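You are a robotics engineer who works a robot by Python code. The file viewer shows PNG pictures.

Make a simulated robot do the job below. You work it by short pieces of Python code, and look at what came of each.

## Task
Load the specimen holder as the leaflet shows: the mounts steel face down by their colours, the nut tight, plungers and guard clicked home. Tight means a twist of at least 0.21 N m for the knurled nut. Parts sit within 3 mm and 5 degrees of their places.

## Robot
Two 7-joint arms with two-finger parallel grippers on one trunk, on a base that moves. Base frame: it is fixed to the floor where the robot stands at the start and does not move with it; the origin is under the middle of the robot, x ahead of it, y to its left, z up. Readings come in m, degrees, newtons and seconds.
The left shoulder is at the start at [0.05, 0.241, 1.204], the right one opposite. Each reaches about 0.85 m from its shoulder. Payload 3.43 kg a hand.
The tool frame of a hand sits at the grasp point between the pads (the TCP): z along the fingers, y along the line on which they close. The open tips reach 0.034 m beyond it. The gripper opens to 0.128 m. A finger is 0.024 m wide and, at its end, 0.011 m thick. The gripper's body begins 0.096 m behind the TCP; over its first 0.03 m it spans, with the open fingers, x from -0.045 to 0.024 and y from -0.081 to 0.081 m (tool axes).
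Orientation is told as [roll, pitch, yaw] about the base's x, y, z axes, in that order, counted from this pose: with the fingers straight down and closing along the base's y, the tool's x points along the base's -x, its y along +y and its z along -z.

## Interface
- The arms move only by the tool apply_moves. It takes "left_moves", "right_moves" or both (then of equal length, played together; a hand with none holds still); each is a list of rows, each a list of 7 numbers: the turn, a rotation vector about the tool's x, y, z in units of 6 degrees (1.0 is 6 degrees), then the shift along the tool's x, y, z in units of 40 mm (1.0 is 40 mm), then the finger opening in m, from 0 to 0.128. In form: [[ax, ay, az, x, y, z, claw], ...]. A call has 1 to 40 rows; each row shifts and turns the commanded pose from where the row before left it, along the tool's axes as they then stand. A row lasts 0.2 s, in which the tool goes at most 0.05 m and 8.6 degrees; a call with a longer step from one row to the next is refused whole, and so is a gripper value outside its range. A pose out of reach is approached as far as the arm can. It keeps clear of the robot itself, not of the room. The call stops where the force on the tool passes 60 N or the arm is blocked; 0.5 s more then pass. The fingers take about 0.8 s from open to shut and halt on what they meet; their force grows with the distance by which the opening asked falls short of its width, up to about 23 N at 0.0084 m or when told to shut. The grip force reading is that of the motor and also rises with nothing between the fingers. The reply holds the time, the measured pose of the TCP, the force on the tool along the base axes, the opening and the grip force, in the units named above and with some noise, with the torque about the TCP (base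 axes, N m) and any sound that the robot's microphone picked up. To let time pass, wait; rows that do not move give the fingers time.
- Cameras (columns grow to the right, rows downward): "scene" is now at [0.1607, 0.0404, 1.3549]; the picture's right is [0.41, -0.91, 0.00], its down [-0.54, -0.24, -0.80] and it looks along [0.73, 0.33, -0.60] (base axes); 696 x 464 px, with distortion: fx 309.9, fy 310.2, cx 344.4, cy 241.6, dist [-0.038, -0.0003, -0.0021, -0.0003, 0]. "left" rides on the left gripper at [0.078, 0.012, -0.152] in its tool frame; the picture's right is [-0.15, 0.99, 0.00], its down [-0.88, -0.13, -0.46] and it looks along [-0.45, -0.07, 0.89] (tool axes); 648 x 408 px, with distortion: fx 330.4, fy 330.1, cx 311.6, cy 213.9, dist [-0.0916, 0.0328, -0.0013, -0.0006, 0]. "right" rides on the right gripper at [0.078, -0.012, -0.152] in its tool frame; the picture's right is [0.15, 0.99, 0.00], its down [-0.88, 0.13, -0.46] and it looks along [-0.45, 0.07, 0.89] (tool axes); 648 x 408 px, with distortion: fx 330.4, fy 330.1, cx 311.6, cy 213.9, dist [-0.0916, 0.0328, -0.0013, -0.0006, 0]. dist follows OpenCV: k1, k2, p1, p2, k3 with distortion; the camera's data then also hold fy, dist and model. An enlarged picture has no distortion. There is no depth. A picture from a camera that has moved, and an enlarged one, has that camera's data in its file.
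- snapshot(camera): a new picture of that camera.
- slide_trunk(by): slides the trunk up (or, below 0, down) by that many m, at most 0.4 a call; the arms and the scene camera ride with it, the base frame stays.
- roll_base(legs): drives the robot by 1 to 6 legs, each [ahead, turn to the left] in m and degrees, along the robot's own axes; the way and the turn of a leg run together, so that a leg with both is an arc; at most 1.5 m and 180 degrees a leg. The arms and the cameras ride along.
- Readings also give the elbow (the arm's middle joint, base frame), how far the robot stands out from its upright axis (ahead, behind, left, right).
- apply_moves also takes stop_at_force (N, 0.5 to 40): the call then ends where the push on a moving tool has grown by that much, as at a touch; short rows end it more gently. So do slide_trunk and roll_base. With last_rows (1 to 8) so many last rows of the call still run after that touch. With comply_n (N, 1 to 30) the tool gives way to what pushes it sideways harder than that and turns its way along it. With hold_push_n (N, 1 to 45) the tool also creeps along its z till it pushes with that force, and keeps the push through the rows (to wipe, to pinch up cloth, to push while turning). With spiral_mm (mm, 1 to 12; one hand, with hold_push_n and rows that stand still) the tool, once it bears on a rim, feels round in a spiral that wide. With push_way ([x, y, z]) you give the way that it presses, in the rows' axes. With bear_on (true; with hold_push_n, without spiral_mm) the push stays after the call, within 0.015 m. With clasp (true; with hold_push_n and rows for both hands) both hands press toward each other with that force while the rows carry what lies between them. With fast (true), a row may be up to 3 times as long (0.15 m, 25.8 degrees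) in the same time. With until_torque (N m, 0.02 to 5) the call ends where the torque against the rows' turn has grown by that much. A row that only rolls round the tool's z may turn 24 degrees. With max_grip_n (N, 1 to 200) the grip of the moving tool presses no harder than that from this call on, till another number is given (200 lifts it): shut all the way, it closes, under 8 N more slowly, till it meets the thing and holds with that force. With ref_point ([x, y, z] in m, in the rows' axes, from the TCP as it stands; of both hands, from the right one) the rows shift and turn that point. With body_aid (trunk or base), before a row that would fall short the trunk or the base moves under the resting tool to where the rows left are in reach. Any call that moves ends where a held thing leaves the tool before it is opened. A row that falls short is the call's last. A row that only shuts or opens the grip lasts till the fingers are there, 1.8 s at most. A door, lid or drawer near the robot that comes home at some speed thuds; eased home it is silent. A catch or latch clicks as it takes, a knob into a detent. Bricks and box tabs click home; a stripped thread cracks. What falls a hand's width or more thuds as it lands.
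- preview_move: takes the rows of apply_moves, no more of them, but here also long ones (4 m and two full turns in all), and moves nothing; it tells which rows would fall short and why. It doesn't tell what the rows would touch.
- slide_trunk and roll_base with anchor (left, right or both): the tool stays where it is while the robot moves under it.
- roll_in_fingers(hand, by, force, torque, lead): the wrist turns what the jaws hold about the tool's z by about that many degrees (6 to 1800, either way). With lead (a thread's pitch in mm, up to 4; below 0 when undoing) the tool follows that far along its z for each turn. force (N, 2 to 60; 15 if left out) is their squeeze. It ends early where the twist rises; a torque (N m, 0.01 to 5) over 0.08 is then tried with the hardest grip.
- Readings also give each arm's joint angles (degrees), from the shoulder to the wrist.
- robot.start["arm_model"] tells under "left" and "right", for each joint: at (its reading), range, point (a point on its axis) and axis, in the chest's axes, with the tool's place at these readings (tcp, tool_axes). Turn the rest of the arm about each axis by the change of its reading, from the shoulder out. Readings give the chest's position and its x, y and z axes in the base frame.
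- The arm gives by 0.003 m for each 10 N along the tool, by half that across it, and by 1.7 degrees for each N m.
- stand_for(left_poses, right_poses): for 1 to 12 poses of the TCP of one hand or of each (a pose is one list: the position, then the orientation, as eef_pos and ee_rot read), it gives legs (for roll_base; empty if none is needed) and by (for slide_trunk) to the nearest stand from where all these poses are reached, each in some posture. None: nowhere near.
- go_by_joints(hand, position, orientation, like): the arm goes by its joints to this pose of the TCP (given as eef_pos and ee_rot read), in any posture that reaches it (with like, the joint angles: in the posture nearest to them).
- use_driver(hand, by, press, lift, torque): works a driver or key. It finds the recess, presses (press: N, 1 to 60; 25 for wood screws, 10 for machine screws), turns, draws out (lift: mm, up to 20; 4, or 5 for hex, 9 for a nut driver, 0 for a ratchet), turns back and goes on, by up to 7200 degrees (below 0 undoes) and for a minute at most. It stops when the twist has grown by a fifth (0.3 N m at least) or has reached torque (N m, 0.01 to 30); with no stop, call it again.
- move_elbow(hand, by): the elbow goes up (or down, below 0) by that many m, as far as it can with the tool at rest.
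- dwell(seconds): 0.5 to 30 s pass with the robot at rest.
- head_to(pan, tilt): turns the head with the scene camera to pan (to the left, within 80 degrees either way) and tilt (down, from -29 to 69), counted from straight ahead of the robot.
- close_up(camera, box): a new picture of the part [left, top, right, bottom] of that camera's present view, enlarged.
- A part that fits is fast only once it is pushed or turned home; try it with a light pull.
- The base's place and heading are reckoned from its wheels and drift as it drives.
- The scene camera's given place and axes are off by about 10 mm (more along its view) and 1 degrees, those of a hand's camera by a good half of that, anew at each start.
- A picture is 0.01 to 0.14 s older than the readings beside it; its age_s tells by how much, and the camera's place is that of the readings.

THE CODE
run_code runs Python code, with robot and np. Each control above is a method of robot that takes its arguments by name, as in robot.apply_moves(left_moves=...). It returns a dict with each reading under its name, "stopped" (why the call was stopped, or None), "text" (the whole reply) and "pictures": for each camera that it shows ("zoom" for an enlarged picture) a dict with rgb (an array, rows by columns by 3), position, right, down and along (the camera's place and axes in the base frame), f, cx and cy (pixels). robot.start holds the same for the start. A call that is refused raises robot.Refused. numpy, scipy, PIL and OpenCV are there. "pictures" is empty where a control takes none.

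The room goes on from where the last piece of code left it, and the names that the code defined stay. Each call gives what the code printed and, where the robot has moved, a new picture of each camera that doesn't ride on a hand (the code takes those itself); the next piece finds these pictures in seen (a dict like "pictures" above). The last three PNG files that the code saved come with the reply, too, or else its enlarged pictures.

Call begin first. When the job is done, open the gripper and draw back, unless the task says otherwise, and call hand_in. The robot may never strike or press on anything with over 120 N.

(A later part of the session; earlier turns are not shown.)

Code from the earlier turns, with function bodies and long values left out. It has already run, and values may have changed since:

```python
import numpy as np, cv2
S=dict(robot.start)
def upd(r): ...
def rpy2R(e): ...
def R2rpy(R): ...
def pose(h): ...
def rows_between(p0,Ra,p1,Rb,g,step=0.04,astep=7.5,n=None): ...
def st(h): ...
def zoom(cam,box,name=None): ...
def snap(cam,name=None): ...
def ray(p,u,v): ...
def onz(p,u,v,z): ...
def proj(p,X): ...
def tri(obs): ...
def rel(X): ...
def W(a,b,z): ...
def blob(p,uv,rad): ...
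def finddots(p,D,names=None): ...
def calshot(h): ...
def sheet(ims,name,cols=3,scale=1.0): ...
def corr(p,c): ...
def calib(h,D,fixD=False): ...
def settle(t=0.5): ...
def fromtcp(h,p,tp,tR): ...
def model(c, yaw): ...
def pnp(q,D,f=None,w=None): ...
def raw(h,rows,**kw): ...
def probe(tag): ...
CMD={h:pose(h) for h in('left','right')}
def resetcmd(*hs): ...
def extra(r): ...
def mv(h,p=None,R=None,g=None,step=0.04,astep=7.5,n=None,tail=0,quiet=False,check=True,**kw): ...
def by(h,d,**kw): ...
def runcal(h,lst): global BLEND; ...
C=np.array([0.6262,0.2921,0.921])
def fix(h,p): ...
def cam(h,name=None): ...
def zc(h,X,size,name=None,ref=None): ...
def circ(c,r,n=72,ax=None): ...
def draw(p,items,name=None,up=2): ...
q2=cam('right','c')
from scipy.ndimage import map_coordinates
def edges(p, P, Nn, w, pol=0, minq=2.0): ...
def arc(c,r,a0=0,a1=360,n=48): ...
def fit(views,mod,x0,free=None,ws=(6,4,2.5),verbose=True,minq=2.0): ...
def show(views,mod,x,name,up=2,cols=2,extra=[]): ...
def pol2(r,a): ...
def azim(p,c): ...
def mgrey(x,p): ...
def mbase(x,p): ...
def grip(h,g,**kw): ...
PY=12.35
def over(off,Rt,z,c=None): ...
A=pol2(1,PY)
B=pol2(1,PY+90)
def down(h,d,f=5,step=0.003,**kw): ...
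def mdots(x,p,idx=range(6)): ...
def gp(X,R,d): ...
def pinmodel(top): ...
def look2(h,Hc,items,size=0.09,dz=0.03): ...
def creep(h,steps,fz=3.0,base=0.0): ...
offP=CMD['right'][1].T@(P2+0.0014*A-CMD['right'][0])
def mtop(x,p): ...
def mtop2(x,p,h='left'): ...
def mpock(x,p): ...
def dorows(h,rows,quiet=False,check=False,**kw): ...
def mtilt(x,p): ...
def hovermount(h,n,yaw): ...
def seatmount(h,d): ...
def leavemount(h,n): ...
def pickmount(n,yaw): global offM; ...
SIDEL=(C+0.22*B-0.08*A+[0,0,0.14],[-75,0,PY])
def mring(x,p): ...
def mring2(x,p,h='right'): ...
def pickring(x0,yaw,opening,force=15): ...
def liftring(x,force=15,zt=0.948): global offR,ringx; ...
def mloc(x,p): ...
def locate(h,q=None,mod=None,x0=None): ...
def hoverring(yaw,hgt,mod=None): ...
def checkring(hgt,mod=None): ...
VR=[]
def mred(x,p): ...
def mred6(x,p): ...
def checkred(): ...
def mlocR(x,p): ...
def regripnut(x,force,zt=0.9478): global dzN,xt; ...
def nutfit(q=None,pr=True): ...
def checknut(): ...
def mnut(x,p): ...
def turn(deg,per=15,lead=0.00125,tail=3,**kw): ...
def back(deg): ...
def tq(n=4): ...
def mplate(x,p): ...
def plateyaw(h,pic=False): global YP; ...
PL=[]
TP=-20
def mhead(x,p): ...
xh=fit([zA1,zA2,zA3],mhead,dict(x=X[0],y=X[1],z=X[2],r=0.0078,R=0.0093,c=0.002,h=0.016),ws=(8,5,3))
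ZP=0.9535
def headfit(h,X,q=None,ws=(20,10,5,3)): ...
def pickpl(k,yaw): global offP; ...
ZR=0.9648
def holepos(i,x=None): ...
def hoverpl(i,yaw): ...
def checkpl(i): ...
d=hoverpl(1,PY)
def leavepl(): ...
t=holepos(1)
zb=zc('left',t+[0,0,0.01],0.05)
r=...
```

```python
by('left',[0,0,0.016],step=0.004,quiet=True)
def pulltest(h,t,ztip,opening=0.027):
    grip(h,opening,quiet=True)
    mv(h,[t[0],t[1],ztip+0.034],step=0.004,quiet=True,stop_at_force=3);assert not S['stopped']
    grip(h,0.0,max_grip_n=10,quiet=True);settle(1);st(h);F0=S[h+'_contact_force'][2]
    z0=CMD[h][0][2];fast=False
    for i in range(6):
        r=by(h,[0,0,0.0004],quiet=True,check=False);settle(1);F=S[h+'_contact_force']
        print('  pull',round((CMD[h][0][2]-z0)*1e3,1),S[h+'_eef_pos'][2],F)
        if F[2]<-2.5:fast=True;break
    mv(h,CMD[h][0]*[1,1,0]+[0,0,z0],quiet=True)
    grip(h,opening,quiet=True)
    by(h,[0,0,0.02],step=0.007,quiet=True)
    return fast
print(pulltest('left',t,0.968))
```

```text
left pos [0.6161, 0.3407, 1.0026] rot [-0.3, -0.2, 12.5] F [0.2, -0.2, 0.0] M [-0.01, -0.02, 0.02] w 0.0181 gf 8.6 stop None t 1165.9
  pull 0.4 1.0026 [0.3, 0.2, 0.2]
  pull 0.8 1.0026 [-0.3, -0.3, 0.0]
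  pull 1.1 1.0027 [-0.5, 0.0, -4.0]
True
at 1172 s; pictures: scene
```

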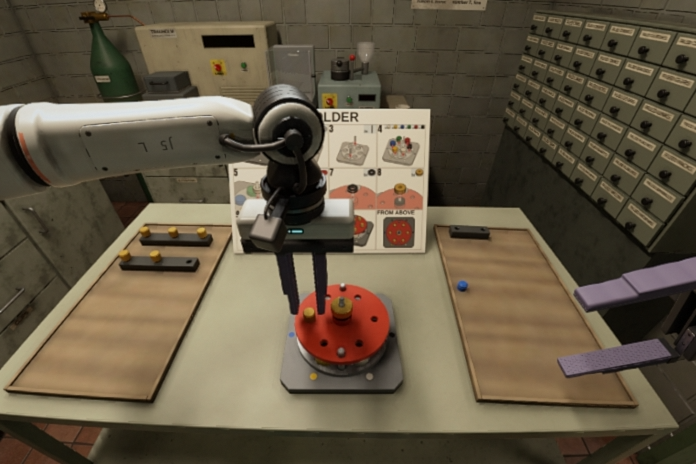

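```python
PLFREE=[0,2,3,4,5]
def goback():
    mv('left',CMD['left'][0]*[1,1,0]+[0,0,1.07],step=0.02,quiet=True)
    mv('left',W(0.52,0.25,1.07),[0,-15,PY+10],g=0.034,quiet=True)
goback()
pickpl(1,PY+10)
d=hoverpl(2,PY+60)
```

```text
found [-3.5  0.2  0. ]
left pos [0.6997, 0.6919, 0.9969] rot [0.3, -20.1, 22.2] F [0.1, -0.5, -0.1] M [0.0, 0.01, -0.01] w 0.0184 gf 8.0 stop None t 1185.0
off [-0.86  0.28 21.17]
left pos [0.5775, 0.2988, 1.0279] rot [0.1, -20.2, 72.1] F [0.2, -0.3, -0.9] M [0.0, -0.01, 0.0] w 0.0184 gf 8.8 stop None t 1196.3
{'x': 0.6266, 'y': 0.2925, 'z': 0.9653, 'yaw': 11.3189} med 0.41 n 149
hole refit [-0.16  0.09  0.  ]
corr A,B 0.71 1.28
at 1196 s; pictures: scene, p.png, a.png
```

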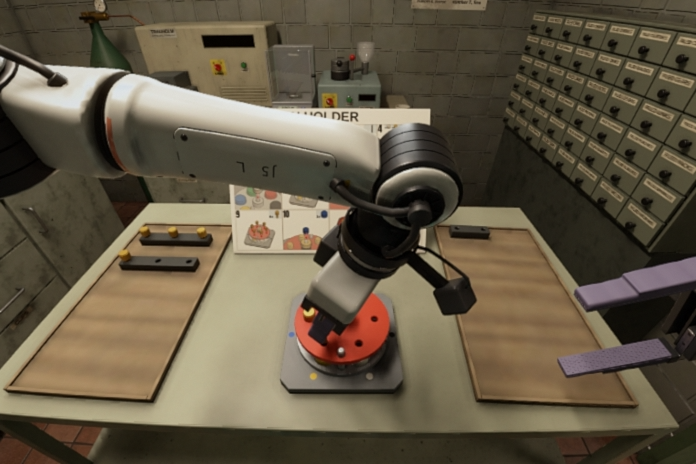

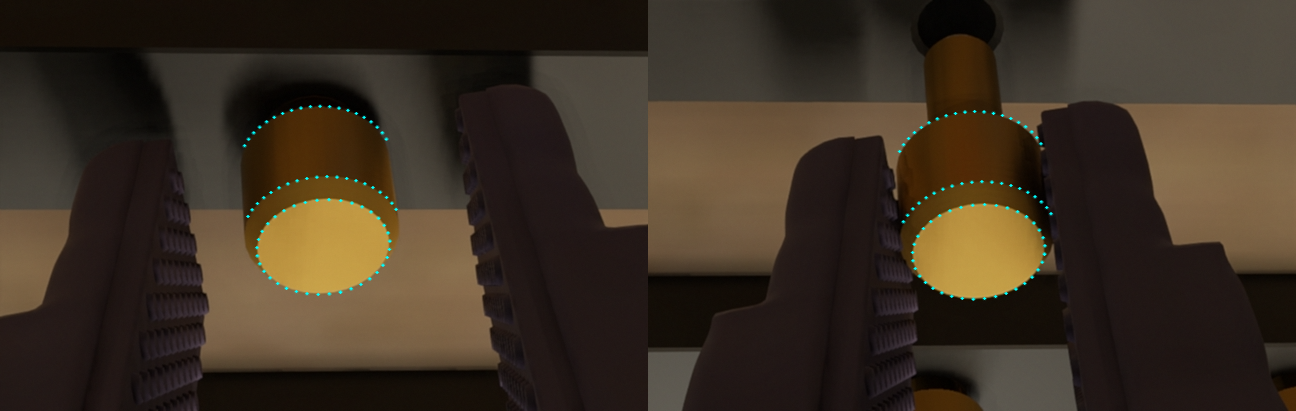

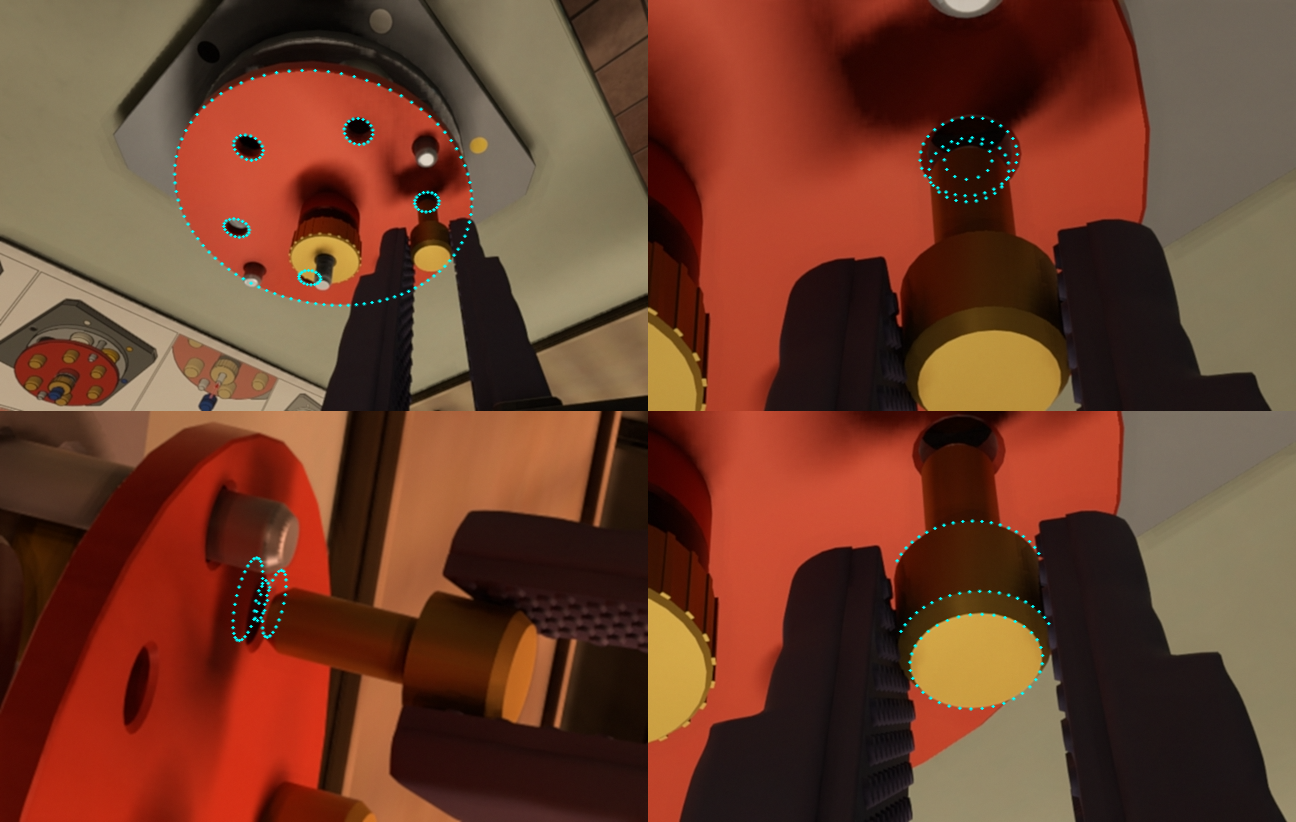

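```python
HEARD=[]
_upd=upd
def upd(r):
    for l in r['text'].split('\n'):
        if l.startswith('heard'):HEARD.append((r.get('clock'),l))
    return _upd(r)
def seatpl(i,d,yaw):
    h='left';n0=len(HEARD)
    by(h,d,quiet=True)
    hit=creep(h,[0.003,0.002,0.002,0.004,0.005,0.005,0.003,0.002],fz=3)
    X=CMD[h][0]+CMD[h][1]@offP;print('top',X.round(4),hit);assert X[2]<0.984
    leavepl()
    mv(h,[X[0],X[1],1.026],[0,0,yaw],g=0.0,quiet=True,astep=4,tail=3,max_grip_n=10)
    mv(h,[X[0],X[1],1.017],step=0.003,quiet=True,stop_at_force=3);assert not S['stopped']
    for k in range(10):
        by(h,[0,0,-0.001],quiet=True,tail=3,check=False);F=S['left_contact_force']
        if F[2]>9 or (len(HEARD)>n0 and F[2]>4):break
    print('pressed',CMD[h][0][2].round(4),S['left_eef_pos'][2],F,HEARD[n0:])
    by(h,[0,0,0.014],step=0.005,quiet=True);PLFREE.remove(i)
    return len(HEARD)>n0
ok=seatpl(2,d*0.8,PY+60);assert ok
goback()
for i,yw in[(0,PY-60),(3,PY-60),(4,PY),(5,PY+60)]:
    R=rpy2R([0,TP,yw]);a=over(offP,R,1.012,C+0.16*B+0.02*A);b=over(offP,R,1.06,holepos(i));c=over(offP,R,0.98,holepos(i))
    print(i,robot.preview_move(left_moves=rows_between(*CMD['left'],a,R,0.03)+rows_between(a,R,b,R,0.03)+rows_between(b,R,c,R,0.03)+rows_between(c,R,c+[0,0,0.03],rpy2R([0,0,yw]),0.03))['text'][:200])
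```

```text
[0.577  0.3005 1.0244] 1.0233 F(A,B,z) [ 0.7  0.7 -0.5] [0.03, -0.01, 0.03] 0.0184
[0.577  0.3005 1.0223] 1.0215 F(A,B,z) [-1.7  0.4  0.7] [-0.04, 0.01, -0.01] 0.0184
[0.577  0.3003 1.0203] 1.0208 F(A,B,z) [-0.8 -0.8 -0.1] [-0.02, 0.08, -0.01] 0.0184
[0.5769 0.3003 1.0163] 1.0162 F(A,B,z) [-0.7  0.5 -0.8] [0.0, -0.01, 0.0] 0.0184
[0.577  0.3002 1.0113] 1.0108 F(A,B,z) [ 0.1  0.6 -0.4] [-0.01, 0.01, 0.01] 0.0184
[0.5769 0.3002 1.0061] 1.0043 F(A,B,z) [-0.1  0.5  0.1] [0.01, 0.02, -0.01] 0.0184
[0.5768 0.3002 1.0031] 1.0025 F(A,B,z) [ 1.1 -0.2 -1.1] [-0.02, 0.01, 0.01] 0.0184
[0.5768 0.3003 1.0011] 1.0017 F(A,B,z) [-0.1  0.4  2.6] [0.03, -0.01, -0.01] 0.0184
top [0.579  0.3081 0.9815] False
  >> ['heard: snap']
pressed 1.012 1.0139 [-0.1, 0.8, 5.2] [(1215.3, 'heard: snap')]
0 left hand would fall short: row 10 (row 10: joint 7 at its end (1 is at the shoulder); short by 0.009 m and 7.0 degrees; another posture of the arm reaches the last pose; with body_aid the robot looks
3 left hand would fall short: row 10 (row 10: joint 7 at its end (1 is at the shoulder); short by 0.009 m and 7.0 degrees; another posture of the arm reaches the last pose; with body_aid the robot looks
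4 every row is in reach
5 every row is in reach
at 1220 s; pictures: scene
```

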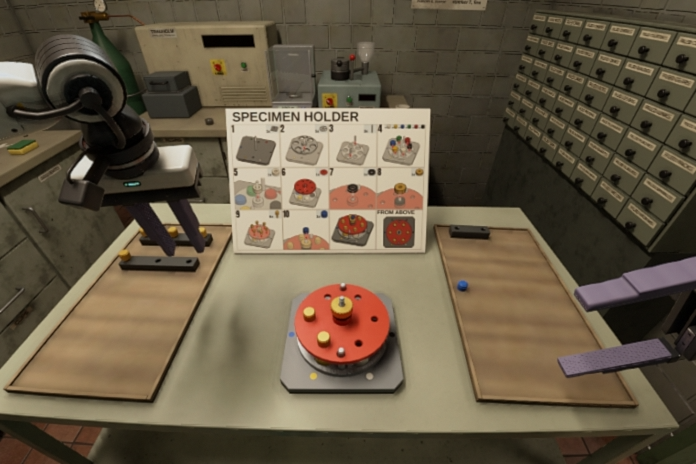

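```python
for i,yw in[(0,PY-45),(3,PY-45),(0,PY+120),(3,PY+120)]:
    R=rpy2R([0,TP,yw]);a=over(offP,R,1.012,C+0.16*B+0.02*A);b=over(offP,R,1.06,holepos(i));c=over(offP,R,0.98,holepos(i))
    print(i,yw-PY,robot.preview_move(left_moves=rows_between(*CMD['left'],a,R,0.03)+rows_between(a,R,b,R,0.03)+rows_between(b,R,c,R,0.03)+rows_between(c,R,c+[0,0,0.03],rpy2R([0,0,yw]),0.03))['text'][:200])
def sceneyaw():
    v=zc('scene',C+[0,0,0.03],0.17)
    x2=fit([v],lambda x,p:mdots(x,p,[0,1,2,5]),dict(x=C[0],y=C[1],z=C[2],yaw=PY,rd=0.005),free=['x','y','z','yaw'],ws=(14,8,4,2),verbose=False)
    x1=fit([v],mplate,dict(x=x2['x'],y=x2['y'],z=x2['z']+0.044,yaw=x2['yaw']-1),ws=(7,4,2),verbose=False)
    draw(v,[m[0] for m in mplate(x1,v)+mdots(x2,v,[0,1,2,5])],'a',up=1)
    return round(float(x1['yaw']-x2['yaw']),2)
print(sceneyaw());settle(10);print(sceneyaw())
```

```text
0 -45.0 every row is in reach
3 -45.0 every row is in reach
0 120.0 every row is in reach
3 120.0 every row is in reach
-1.2
-1.14
at 1230 s; pictures: scene, a.png
```

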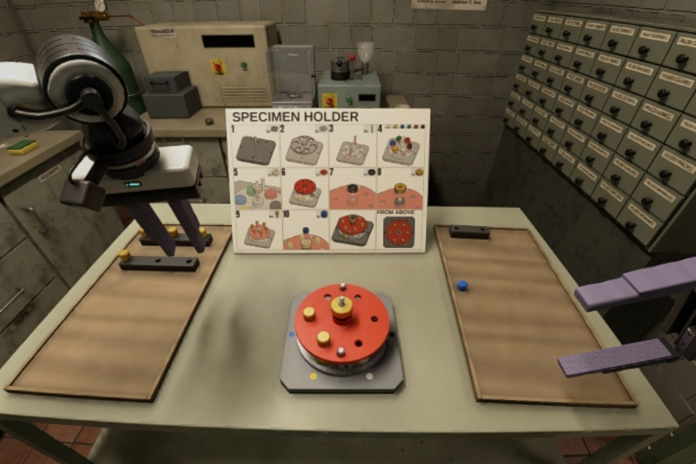

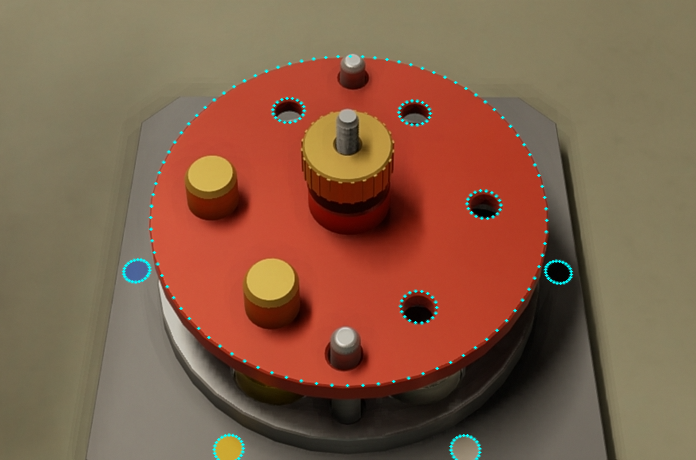

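```python
PL[2][:2]+=[-0.002,-0.0005]
for k in(3,4,5):PL[k][:2]+=[-0.002,-0.0005]
pickpl(2,PY+15)
d=hoverpl(0,PY-45)
```

```text
found [0.1 0.3 0. ]
left pos [0.6887, 0.756, 0.9971] rot [0.2, -19.8, 27.2] F [-0.5, 0.9, -0.6] M [0.01, -0.02, -0.03] w 0.0182 gf 8.4 stop None t 1240.0
off [-1.66  0.29 21.42]
left pos [0.6556, 0.3301, 1.0276] rot [-0.1, -20.2, -32.8] F [-0.1, -0.2, -0.7] M [0.02, 0.02, 0.01] w 0.0182 gf 8.3 stop None t 1251.9
{'x': 0.6259, 'y': 0.2922, 'z': 0.9652, 'yaw': 12.0769} med 0.24 n 97
hole refit [ 1.47 -0.67  0.  ]
corr A,B -0.14 -0.01
at 1252 s; pictures: scene, p.png, a.png
```

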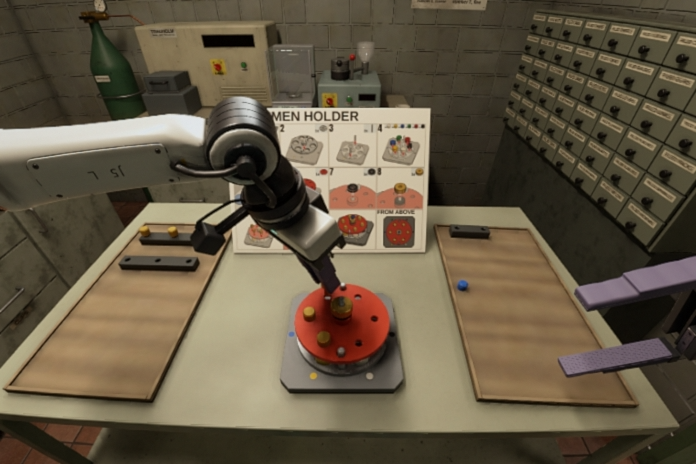

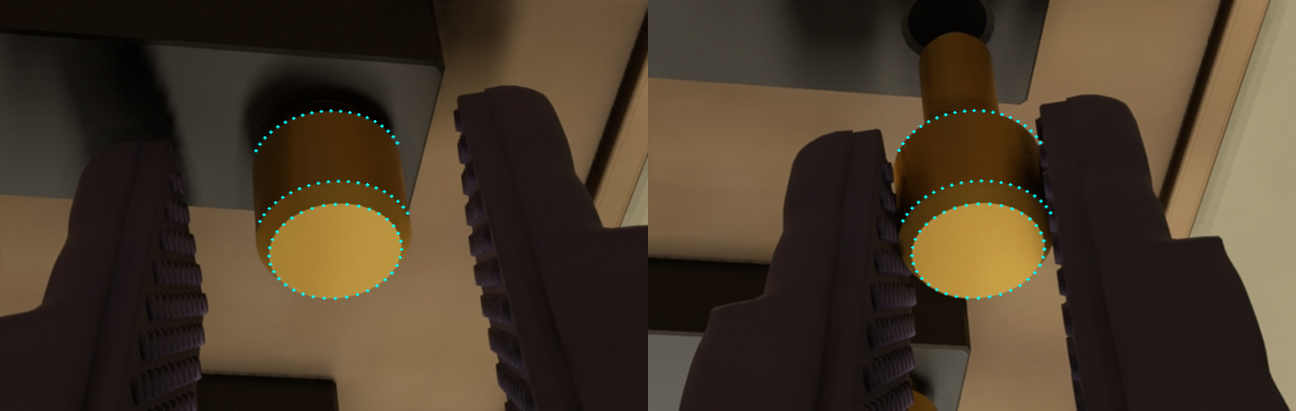

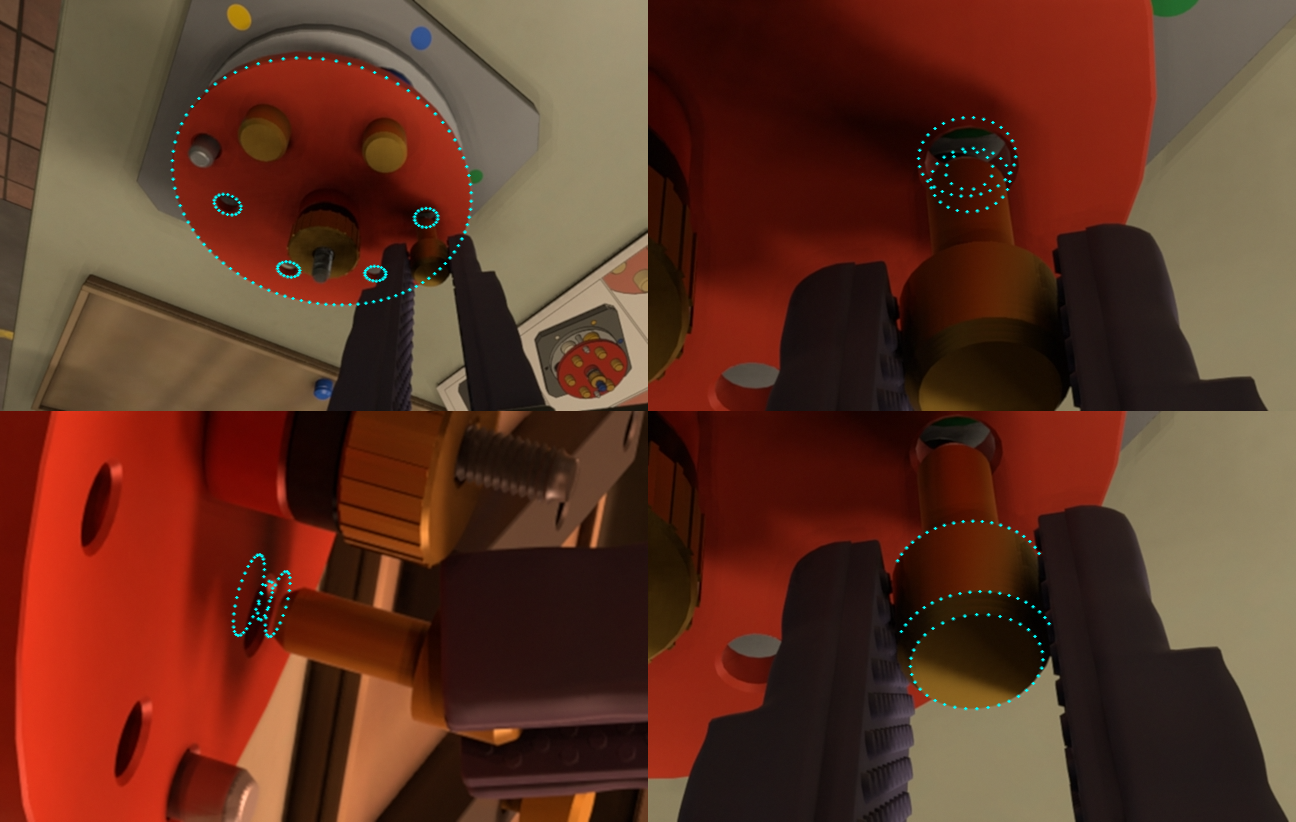

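```python
ok=seatpl(0,d+np.array([0.0011,-0.0005,0]),PY-45);assert ok
goback()
YP=PY+sceneyaw();print(YP-PY)
def holepos(i,x=None):
    x=x or dict(x=C[0],y=C[1],z=ZR,yaw=YP)
    return np.array([x['x'],x['y'],x['z']])+pol2(0.0498,x['yaw']+30+60*i)
def checkpl(i):
    h='left';q=cam(h);v=zc(h,C+[0,0,0.04],0.2,ref=q)
    x1=fit([v],mplate,dict(x=C[0],y=C[1],z=0.9655,yaw=YP),free=['x','y','z'],ws=(6,3,1.5))
    t=holepos(i,x1);X,im=headfit(h,CMD[h][0]+CMD[h][1]@offP,q)
    z=zc(h,t+[0,0,0.01],0.05,ref=q)
    xo=fit([z],lambda x,p:[(*arc([x['x'],x['y'],t[2]],0.0062,azim(p,t)-100,azim(p,t)+100,n=30),1)],dict(x=t[0],y=t[1]),ws=(6,4,3),verbose=False,minq=1)
    t2=np.array([xo['x'],xo['y'],t[2]]);print('hole refit',((t2-t)*1e3).round(2))
    if np.linalg.norm(t2-t)<0.0015:t=(t+t2)/2
    d=(t-X)*[1,1,0];print('corr A,B',round(d@A*1e3,2),round(d@B*1e3,2))
    it=[circ(t,0.0062,30),circ(X-[0,0,0.038],0.005,24),circ(X-[0,0,0.040],0.003,12)]
    sheet([draw(v,[m[0] for m in mplate(x1,v)],up=1),draw(z,it,up=1),zc('right',t+[0,0,0.012],0.06)['rgb'],im],'a',2)
    return d
pickpl(3,PY+5)
d=hoverpl(3,PY-45)
```

```text
[0.6565 0.3297 1.0244] 1.0234 F(A,B,z) [ 0.7 -0.8 -0.8] [-0.01, 0.0, 0.01] 0.0182
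[0.6564 0.3298 1.0225] 1.0239 F(A,B,z) [ 0.5  0.1 -0.1] [0.01, 0.03, 0.0] 0.0182
[0.6564 0.3299 1.0206] 1.0213 F(A,B,z) [-0.3 -1.1 -1. ] [-0.02, -0.01, 0.0] 0.0182
[0.6564 0.33   1.0166] 1.017 F(A,B,z) [ 0.8  0.2 -0.3] [0.03, 0.01, -0.01] 0.0183
[0.6564 0.3299 1.0117] 1.012 F(A,B,z) [-1.1 -0.7 -0.6] [-0.01, 0.0, -0.01] 0.0183
[0.6564 0.3298 1.0066] 1.0056 F(A,B,z) [-0.7 -0.9 -0.1] [0.01, 0.01, 0.01] 0.0183
[0.6564 0.3298 1.0035] 1.0025 F(A,B,z) [ 0.   0.6 -0.6] [0.03, -0.01, 0.01] 0.0183
[0.6565 0.3299 1.0014] 1.001 F(A,B,z) [ 0.6 -0.4 -0.7] [0.02, -0.01, 0.0] 0.0183
top [0.6641 0.3253 0.9819] False
  >> ['heard: snap']
pressed 1.0121 1.0132 [0.4, 0.8, 4.3] [(1271.2, 'heard: snap')]
-1.1600000000000001
found [-1.7  1.3  0. ]
left pos [0.7902, 0.6447, 0.9975] rot [-0.1, -20.0, 17.3] F [0.1, 0.8, 0.1] M [-0.04, 0.02, -0.02] w 0.0181 gf 9.0 stop None t 1287.2
off [-2.93  0.35 21.88]
left pos [0.5799, 0.2649, 1.0266] rot [-0.1, -20.0, -32.5] F [-0.6, -0.8, -0.3] M [0.03, -0.02, 0.03] w 0.0181 gf 9.5 stop None t 1300.5
{'x': 0.6254, 'y': 0.2928, 'z': 0.9662, 'yaw': 11.19} med 0.23 n 85
hole refit [0.39 0.1  0.  ]
corr A,B -0.44 0.83
at 1301 s; pictures: scene, p.png, a.png
```

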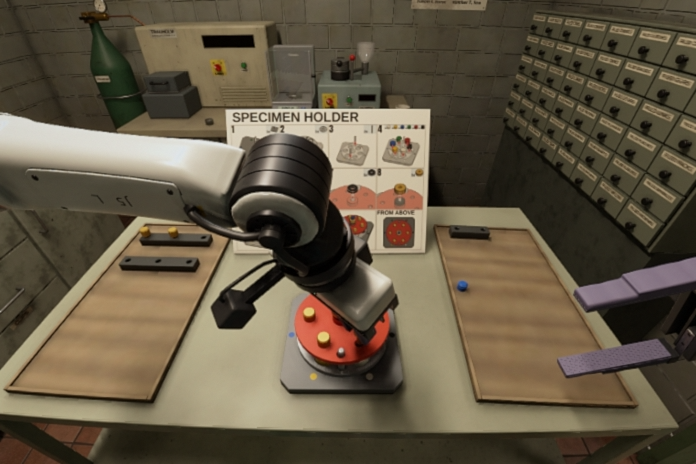

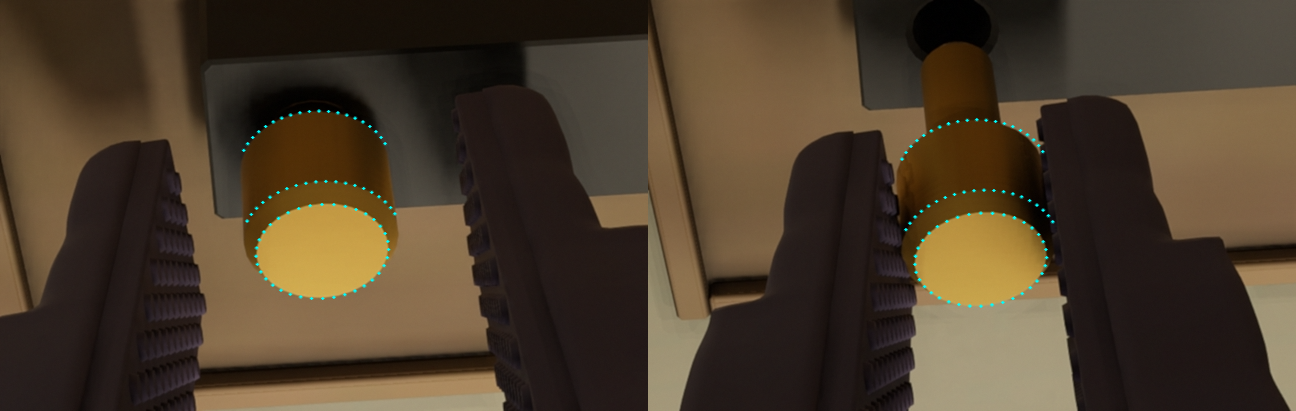

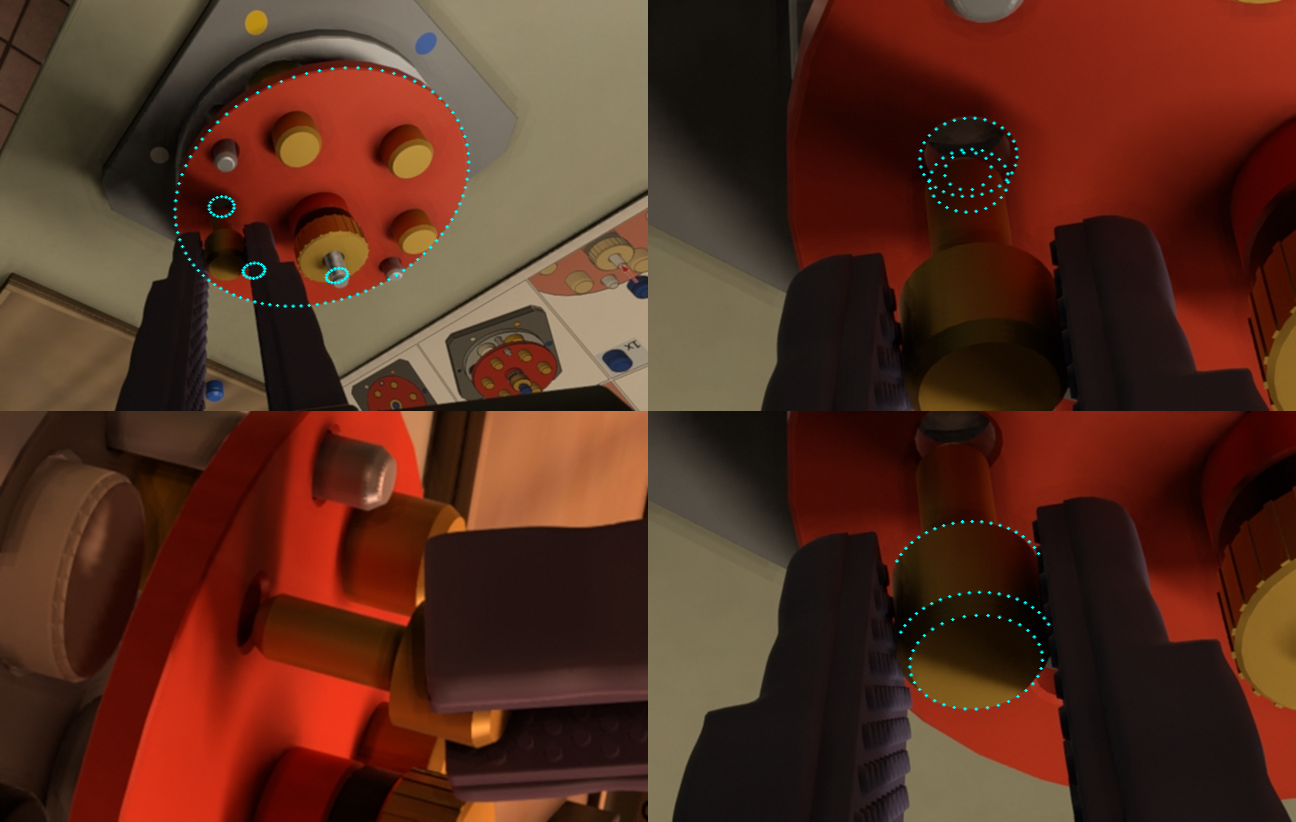

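```python
ok=seatpl(3,d,PY-45);assert ok
goback()
YP=PY+sceneyaw();print(YP-PY)
pickpl(4,PY+12)
d=hoverpl(4,PY)
```

```text
[0.5795 0.2652 1.0242] 1.0241 F(A,B,z) [ 0.4  0.4 -0.8] [0.0, 0.01, 0.01] 0.0181
[0.5795 0.2651 1.0222] 1.0222 F(A,B,z) [-0.6 -0.2 -0.5] [0.04, 0.04, 0.02] 0.0181
[0.5796 0.265  1.0202] 1.0202 F(A,B,z) [-0.1  0.4 -0.1] [0.0, 0.0, -0.02] 0.0181
[0.5797 0.265  1.0162] 1.0162 F(A,B,z) [-0.5  0.  -0.3] [-0.03, 0.03, 0.0] 0.0181
[0.5797 0.265  1.0112] 1.0107 F(A,B,z) [ 0.3  0.1 -1.3] [0.01, -0.02, 0.02] 0.0181
[0.5797 0.2648 1.0061] 1.0054 F(A,B,z) [-0.7 -0.6  0. ] [-0.01, 0.02, 0.01] 0.0181
[0.5798 0.2648 1.003 ] 1.0024 F(A,B,z) [ 0.4 -0.1 -0.7] [-0.01, 0.0, 0.01] 0.0181
[0.5798 0.2648 1.0011] 1.002 F(A,B,z) [ 0.5 -0.1 -0.5] [-0.01, -0.01, -0.05] 0.0181
top [0.5887 0.2596 0.9816] False
  >> ['heard: snap']
pressed 1.0118 1.0133 [-0.2, 0.0, 4.4] [(1318.6, 'heard: snap')]
-0.16000000000000014
found [-0.8  0.6  0. ]
left pos [0.7789, 0.7068, 0.9976] rot [0.2, -20.2, 24.3] F [0.0, -0.6, -0.8] M [-0.03, 0.0, 0.01] w 0.0184 gf 9.4 stop None t 1335.1
off [-1.65  0.18 21.39]
left pos [0.6285, 0.2428, 1.0263] rot [-0.2, -19.9, 12.2] F [-0.5, 0.7, -0.1] M [0.0, 0.02, -0.01] w 0.0184 gf 8.9 stop None t 1349.5
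{'x': 0.626, 'y': 0.2905, 'z': 0.9654, 'yaw': 12.19} med 0.36 n 93
hole refit [-0.08  0.29  0.  ]
corr A,B -0.57 -1.49
at 1350 s; pictures: scene, p.png, a.png
```

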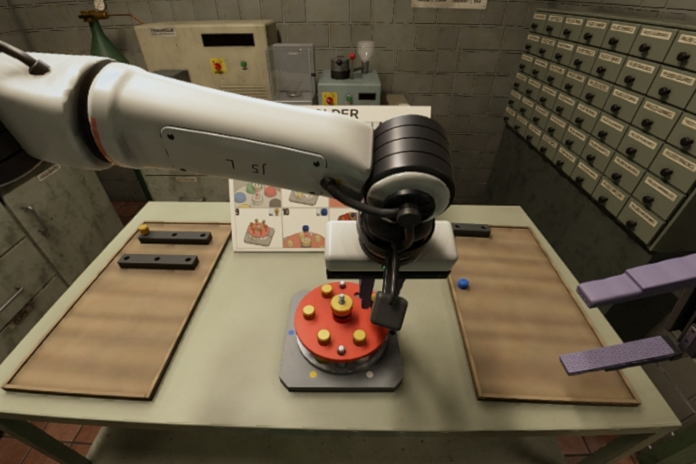

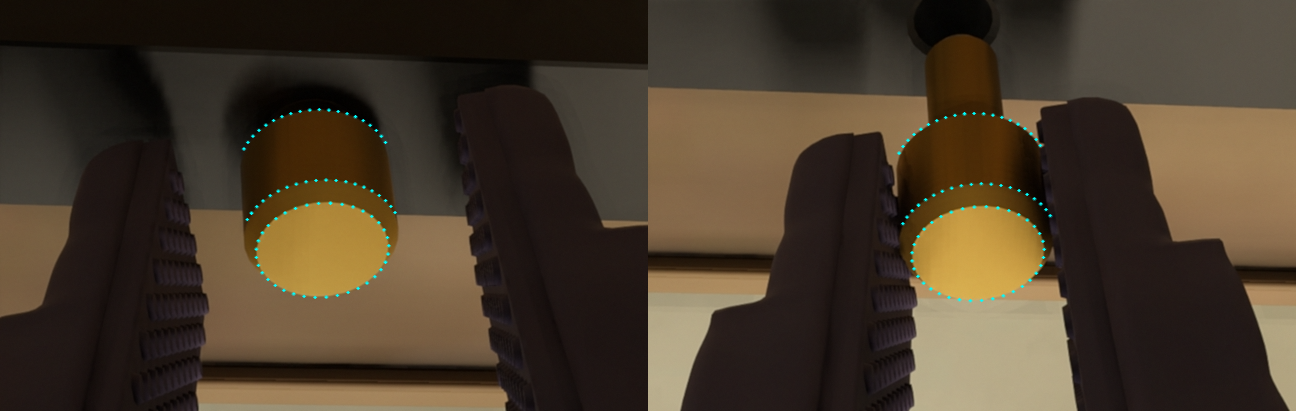

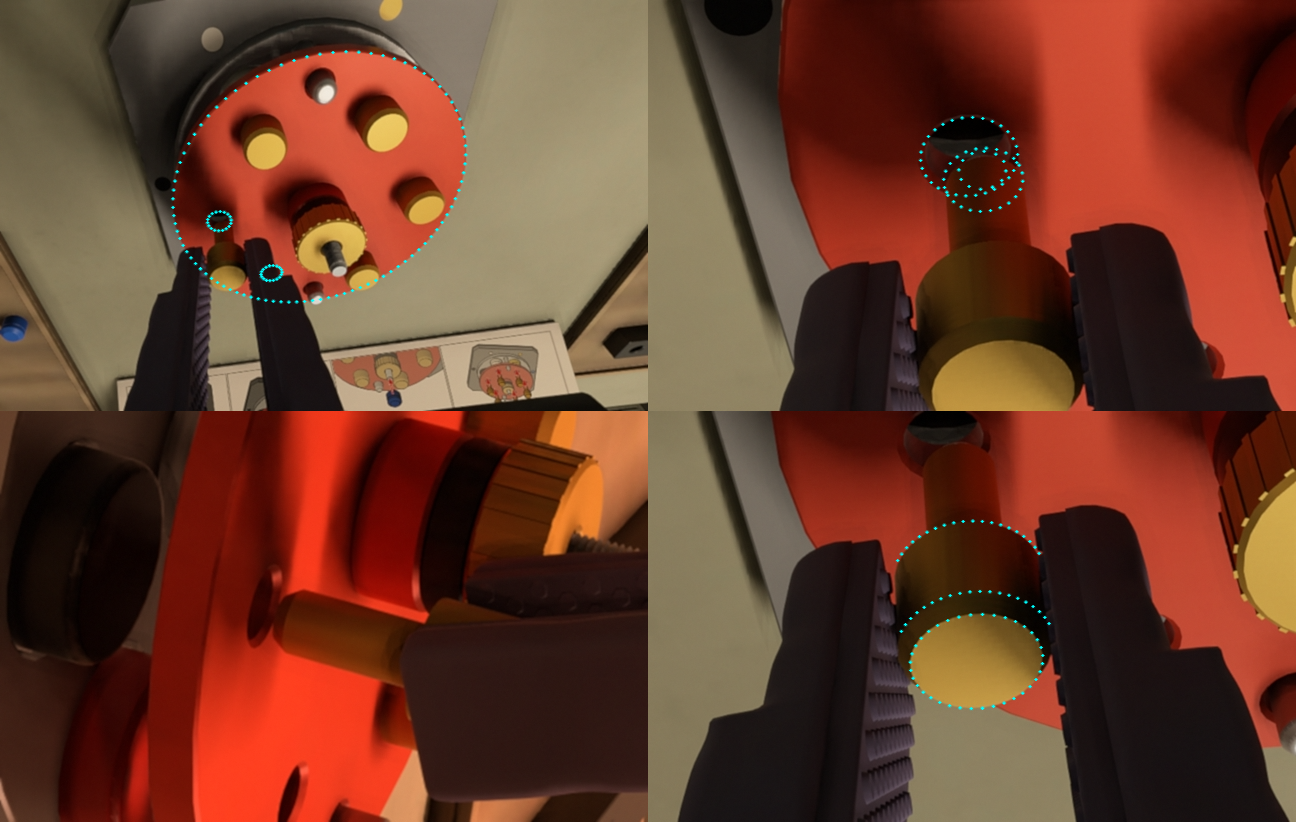

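```python
ok=seatpl(4,d,PY);assert ok
goback()
y=sceneyaw();print(y);YP=PY-1.0
pickpl(5,PY+18)
d=hoverpl(5,PY+60)
```

```text
[0.6279 0.24   1.0242] 1.0239 F(A,B,z) [ 0.  -0.3 -0.5] [0.03, 0.01, 0.0] 0.0184
[0.6279 0.2401 1.0222] 1.0227 F(A,B,z) [ 1.5  0.1 -0.7] [-0.03, 0.0, 0.01] 0.0184
[0.6279 0.2401 1.0202] 1.0203 F(A,B,z) [-0.3  0.9  0.7] [0.02, 0.06, -0.01] 0.0184
[0.6278 0.2402 1.0162] 1.0155 F(A,B,z) [-0.1 -0.3  0.7] [0.0, 0.04, -0.01] 0.0184
[0.6279 0.2402 1.0111] 1.0107 F(A,B,z) [-1.1  0.1 -0.1] [-0.03, 0.02, 0.02] 0.0184
[0.6278 0.2402 1.0061] 1.0061 F(A,B,z) [-0.4  0.6  0. ] [0.07, 0.04, 0.02] 0.0184
[0.6278 0.2403 1.0032] 1.0039 F(A,B,z) [ 0.3  0.6 -0.2] [-0.01, 0.01, -0.01] 0.0184
[0.6278 0.2402 1.0012] 1.0009 F(A,B,z) [ 0.5 -0.4  0.4] [0.0, 0.01, -0.03] 0.0184
top [0.6364 0.2423 0.9816] False
  >> ['heard: snap']
pressed 1.0113 1.0141 [-0.4, -0.2, 4.2] [(1371.0, 'heard: snap')]
0.11
found [0.3 1.3 0. ]
left pos [0.7695, 0.7707, 0.9973] rot [0.2, -20.0, 30.3] F [0.2, 0.9, -0.2] M [-0.02, 0.02, -0.02] w 0.0183 gf 8.3 stop None t 1385.2
off [ 0.37  0.23 20.67]
left pos [0.6728, 0.269, 1.026] rot [0.0, -20.0, 72.3] F [0.3, -0.5, 0.4] M [0.03, 0.01, -0.03] w 0.0182 gf 8.7 stop None t 1400.1
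{'x': 0.6264, 'y': 0.2924, 'z': 0.9655, 'yaw': 11.35} med 0.3 n 83
hole refit [0.18 0.47 0.  ]
corr A,B 0.44 0.75
at 1400 s; pictures: scene, p.png, a.png
```

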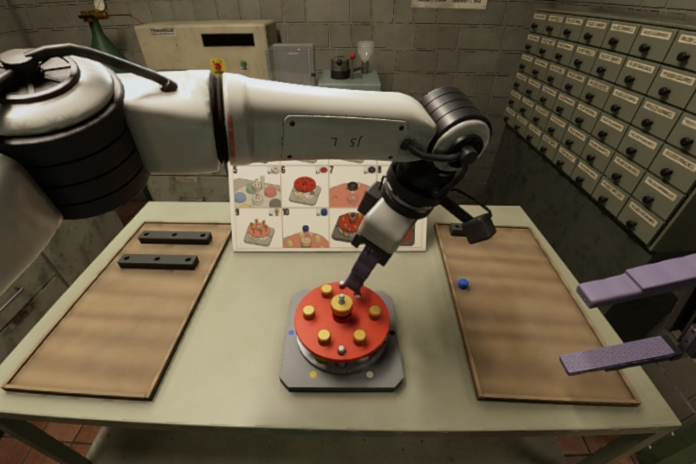

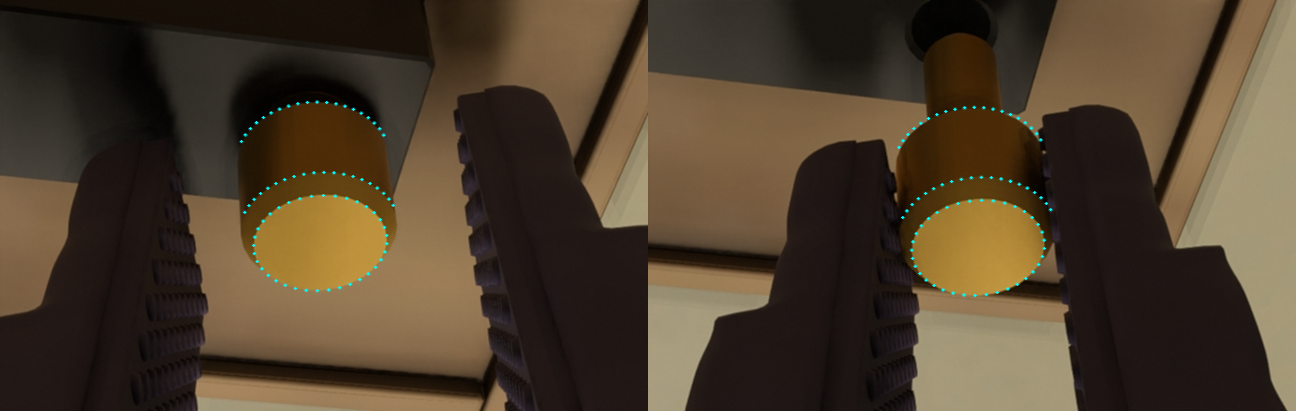

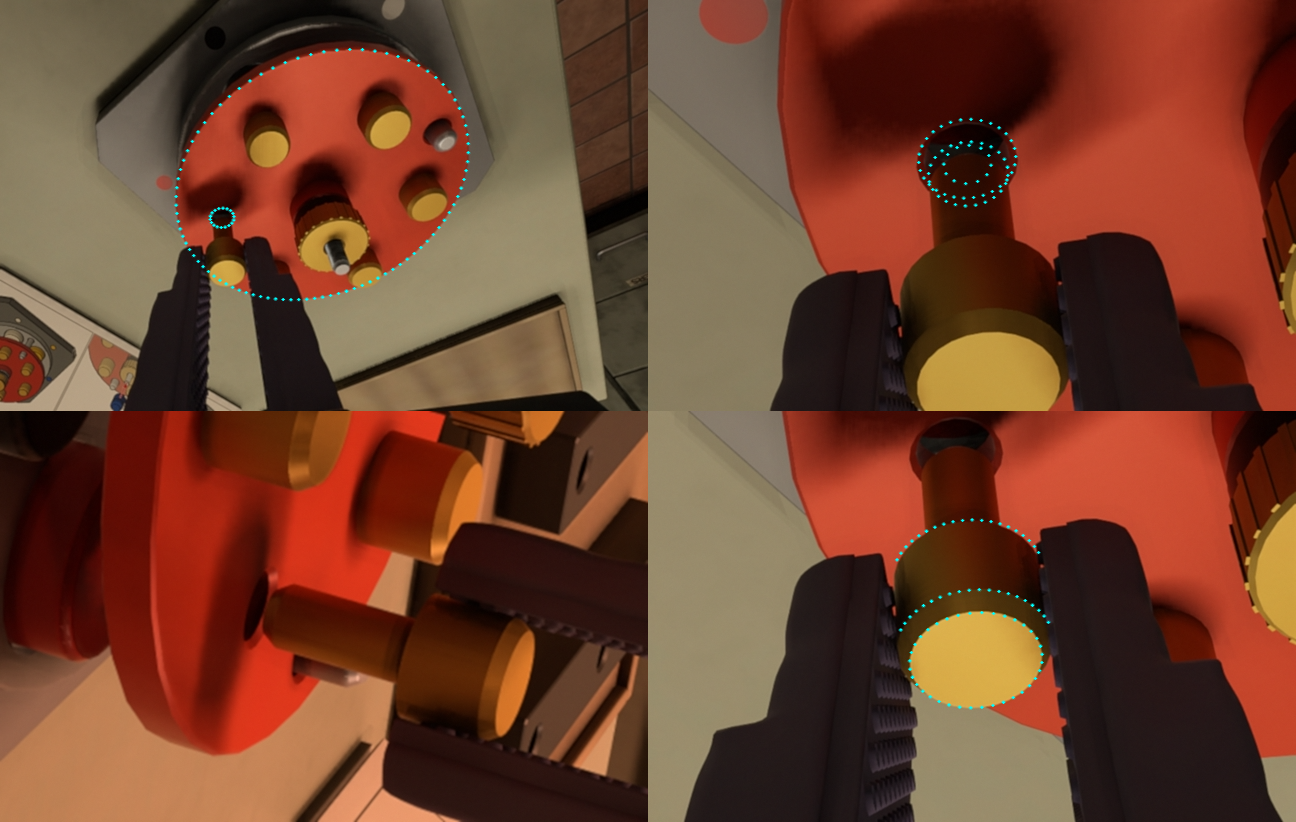

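```python
ok=seatpl(5,d,PY+60);assert ok
mv('left',CMD['left'][0]*[1,1,0]+[0,0,1.08],step=0.02,quiet=True)
mv('left',C+0.24*B-0.08*A+[0,0,0.19],[0,0,PY],g=0.128,quiet=True)
mv('left',C+0.24*B-0.08*A+[0,0,0.19],[-40,0,PY],quiet=True)
mv('left',*SIDEL,quiet=True);print(rel(S['left_elbow']))
mv('right',C-0.27*B-0.06*A+[0,0,0.19],[35,0,PY],quiet=True);print(rel(S['right_elbow']))
mv('right',W(0.50,-0.27,1.07),[0,0,PY-10],g=0.07,quiet=True);print(rel(S['right_elbow']))
Gd,e=tri([(VR[0],606,54),(VR[2],630,522-411),(q2,438,101)]);print(Gd,e,rel(Gd))
VG=[]
for pp,e in [(Gd+[0,0,0.07],[0,0,PY-10]),(Gd+[0,0,0.07],[0,0,PY-130]),(Gd+[0,0,0.06]-0.02*A,[0,-40,PY-10])]:
    mv('right',pp,e,quiet=True);settle(1);print(rel(S['right_elbow']))
    VG.append(zc('right',Gd-[0,0,0.008],0.05))
sheet([v['rgb'] for v in VG],'a',2)
```

```text
[0.672  0.2704 1.0241] 1.0224 F(A,B,z) [0.9 0.1 0.6] [-0.01, -0.01, 0.01] 0.0182
[0.6721 0.2704 1.0221] 1.0224 F(A,B,z) [-0.4 -0.3  1.4] [-0.03, 0.05, -0.01] 0.0182
[0.6721 0.2703 1.0201] 1.0196 F(A,B,z) [ 0.4 -1.2 -0.4] [-0.08, 0.01, -0.01] 0.0182
[0.672  0.2703 1.016 ] 1.0156 F(A,B,z) [ 0.3 -0.3  0.2] [-0.02, 0.01, 0.0] 0.0182
[0.6722 0.2702 1.0109] 1.0097 F(A,B,z) [ 0.6  0.6 -0.4] [-0.02, -0.02, -0.03] 0.0182
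[0.6722 0.2703 1.0059] 1.0056 F(A,B,z) [ 0.4  0.2 -0.5] [0.0, 0.0, 0.03] 0.0182
[0.6721 0.2703 1.0028] 1.0019 F(A,B,z) [ 0.2 -0.1 -0.1] [-0.01, 0.0, -0.02] 0.0182
  >> ['heard: snap']
[0.6721 0.2703 1.0008] 1.0007 F(A,B,z) [-0.  -1.   0.2] [0.02, -0.01, 0.01] 0.0182
top [0.6739 0.2768 0.9812] False
pressed 1.012 1.0141 [1.7, 1.0, 4.6] [(1410.3, 'heard: snap')]
[0.1   0.456 0.981]
[ 0.172 -0.518  1.136]
[ 0.284 -0.444  1.196]
[0.78079044 0.08812086 0.92950293] [0.0020575342637591918, 0.0021293488976573804, 0.0007679097012150901] [ 0.561 -0.229  0.93 ]
[ 0.315 -0.405  1.188]
[ 0.318 -0.396  1.18 ]
[ 0.26  -0.473  1.195]
at 1443 s; pictures: scene, a.png
```

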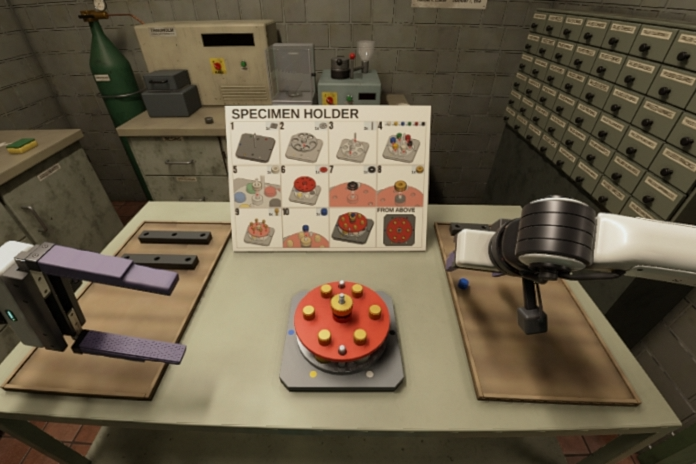

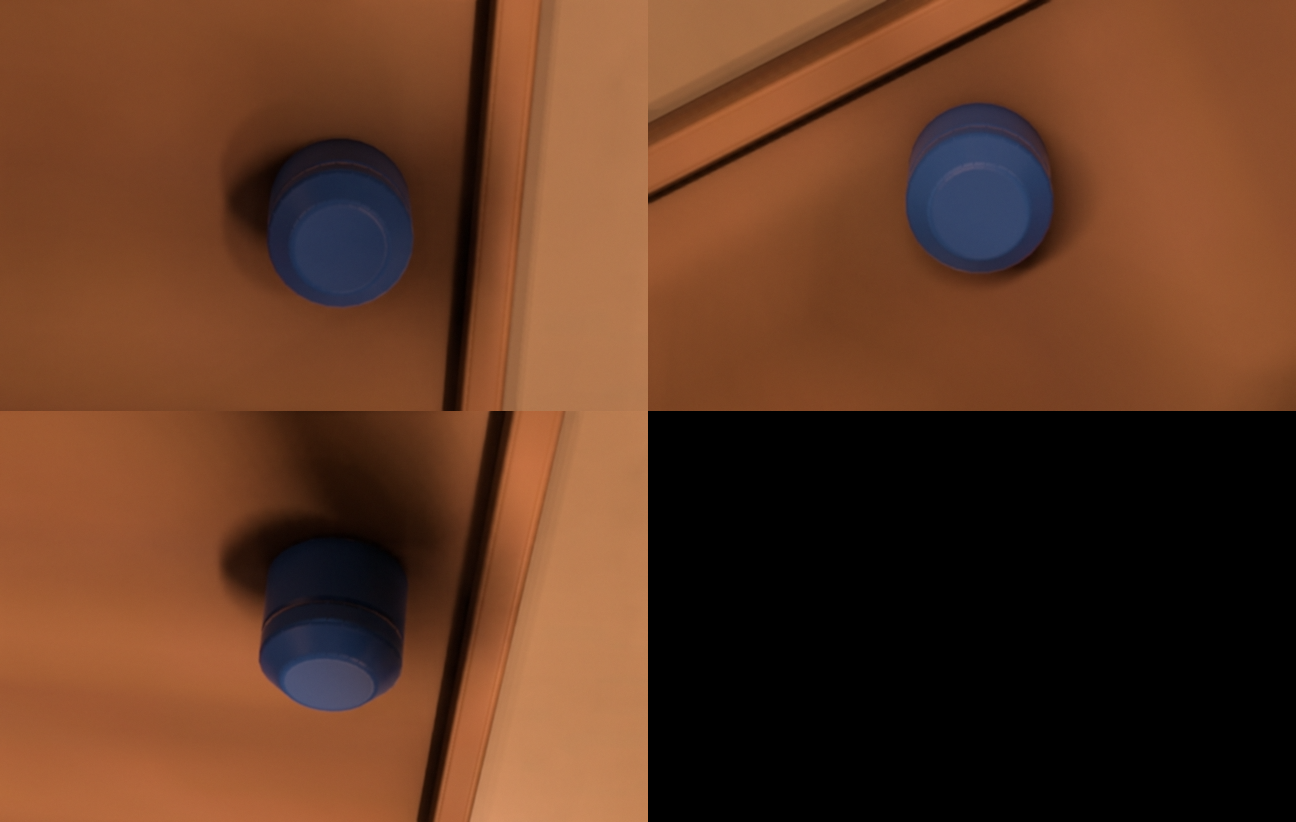

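```python
X,e=tri([(VG[0],339.5,250),(VG[1],979.5-648,214),(VG[2],329.5,684-411)]);print(X,e)
def mguard(x,p):
    c=np.array([x['x'],x['y'],x['z']]);az=azim(p,c)
    return [(*arc(c-[0,0,x['c']],x['R'],az+95,az+125,n=8),0),(*arc(c-[0,0,x['c']],x['R'],az-125,az-95,n=8),0),(*arc(c-[0,0,x['h']],x['R'],az-75,az+75,n=24),0),(*arc(c,x['r'],n=30),0)]
xq=fit(VG,mguard,dict(x=X[0],y=X[1],z=X[2],r=0.0055,R=0.0088,c=0.004,h=0.017),ws=(10,6,3),minq=1)
for v in VG: fit([v],mguard,xq,free=['x','y'],ws=(8,5,3),minq=1)
sheet([draw(v,[m[0] for m in mguard(xq,v)],up=1) for v in VG],'a',2)
```

```text
[0.7824946  0.09006695 0.92998801] [0.0004489148139367996, 0.00025103312606701653, 0.000286546842490656]
{'x': 0.7823, 'y': 0.0901, 'z': 0.9301, 'r': 0.006, 'R': 0.0088, 'c': 0.0026, 'h': 0.0157} med 0.6 n 167
{'x': 0.7827, 'y': 0.0904, 'z': 0.9301, 'r': 0.006, 'R': 0.0088, 'c': 0.0026, 'h': 0.0157} med 0.41 n 61
{'x': 0.7823, 'y': 0.09, 'z': 0.9301, 'r': 0.006, 'R': 0.0088, 'c': 0.0026, 'h': 0.0157} med 0.26 n 65
{'x': 0.7824, 'y': 0.0898, 'z': 0.9301, 'r': 0.006, 'R': 0.0088, 'c': 0.0026, 'h': 0.0157} med 0.9 n 55
at 1443 s; pictures: a.png
```

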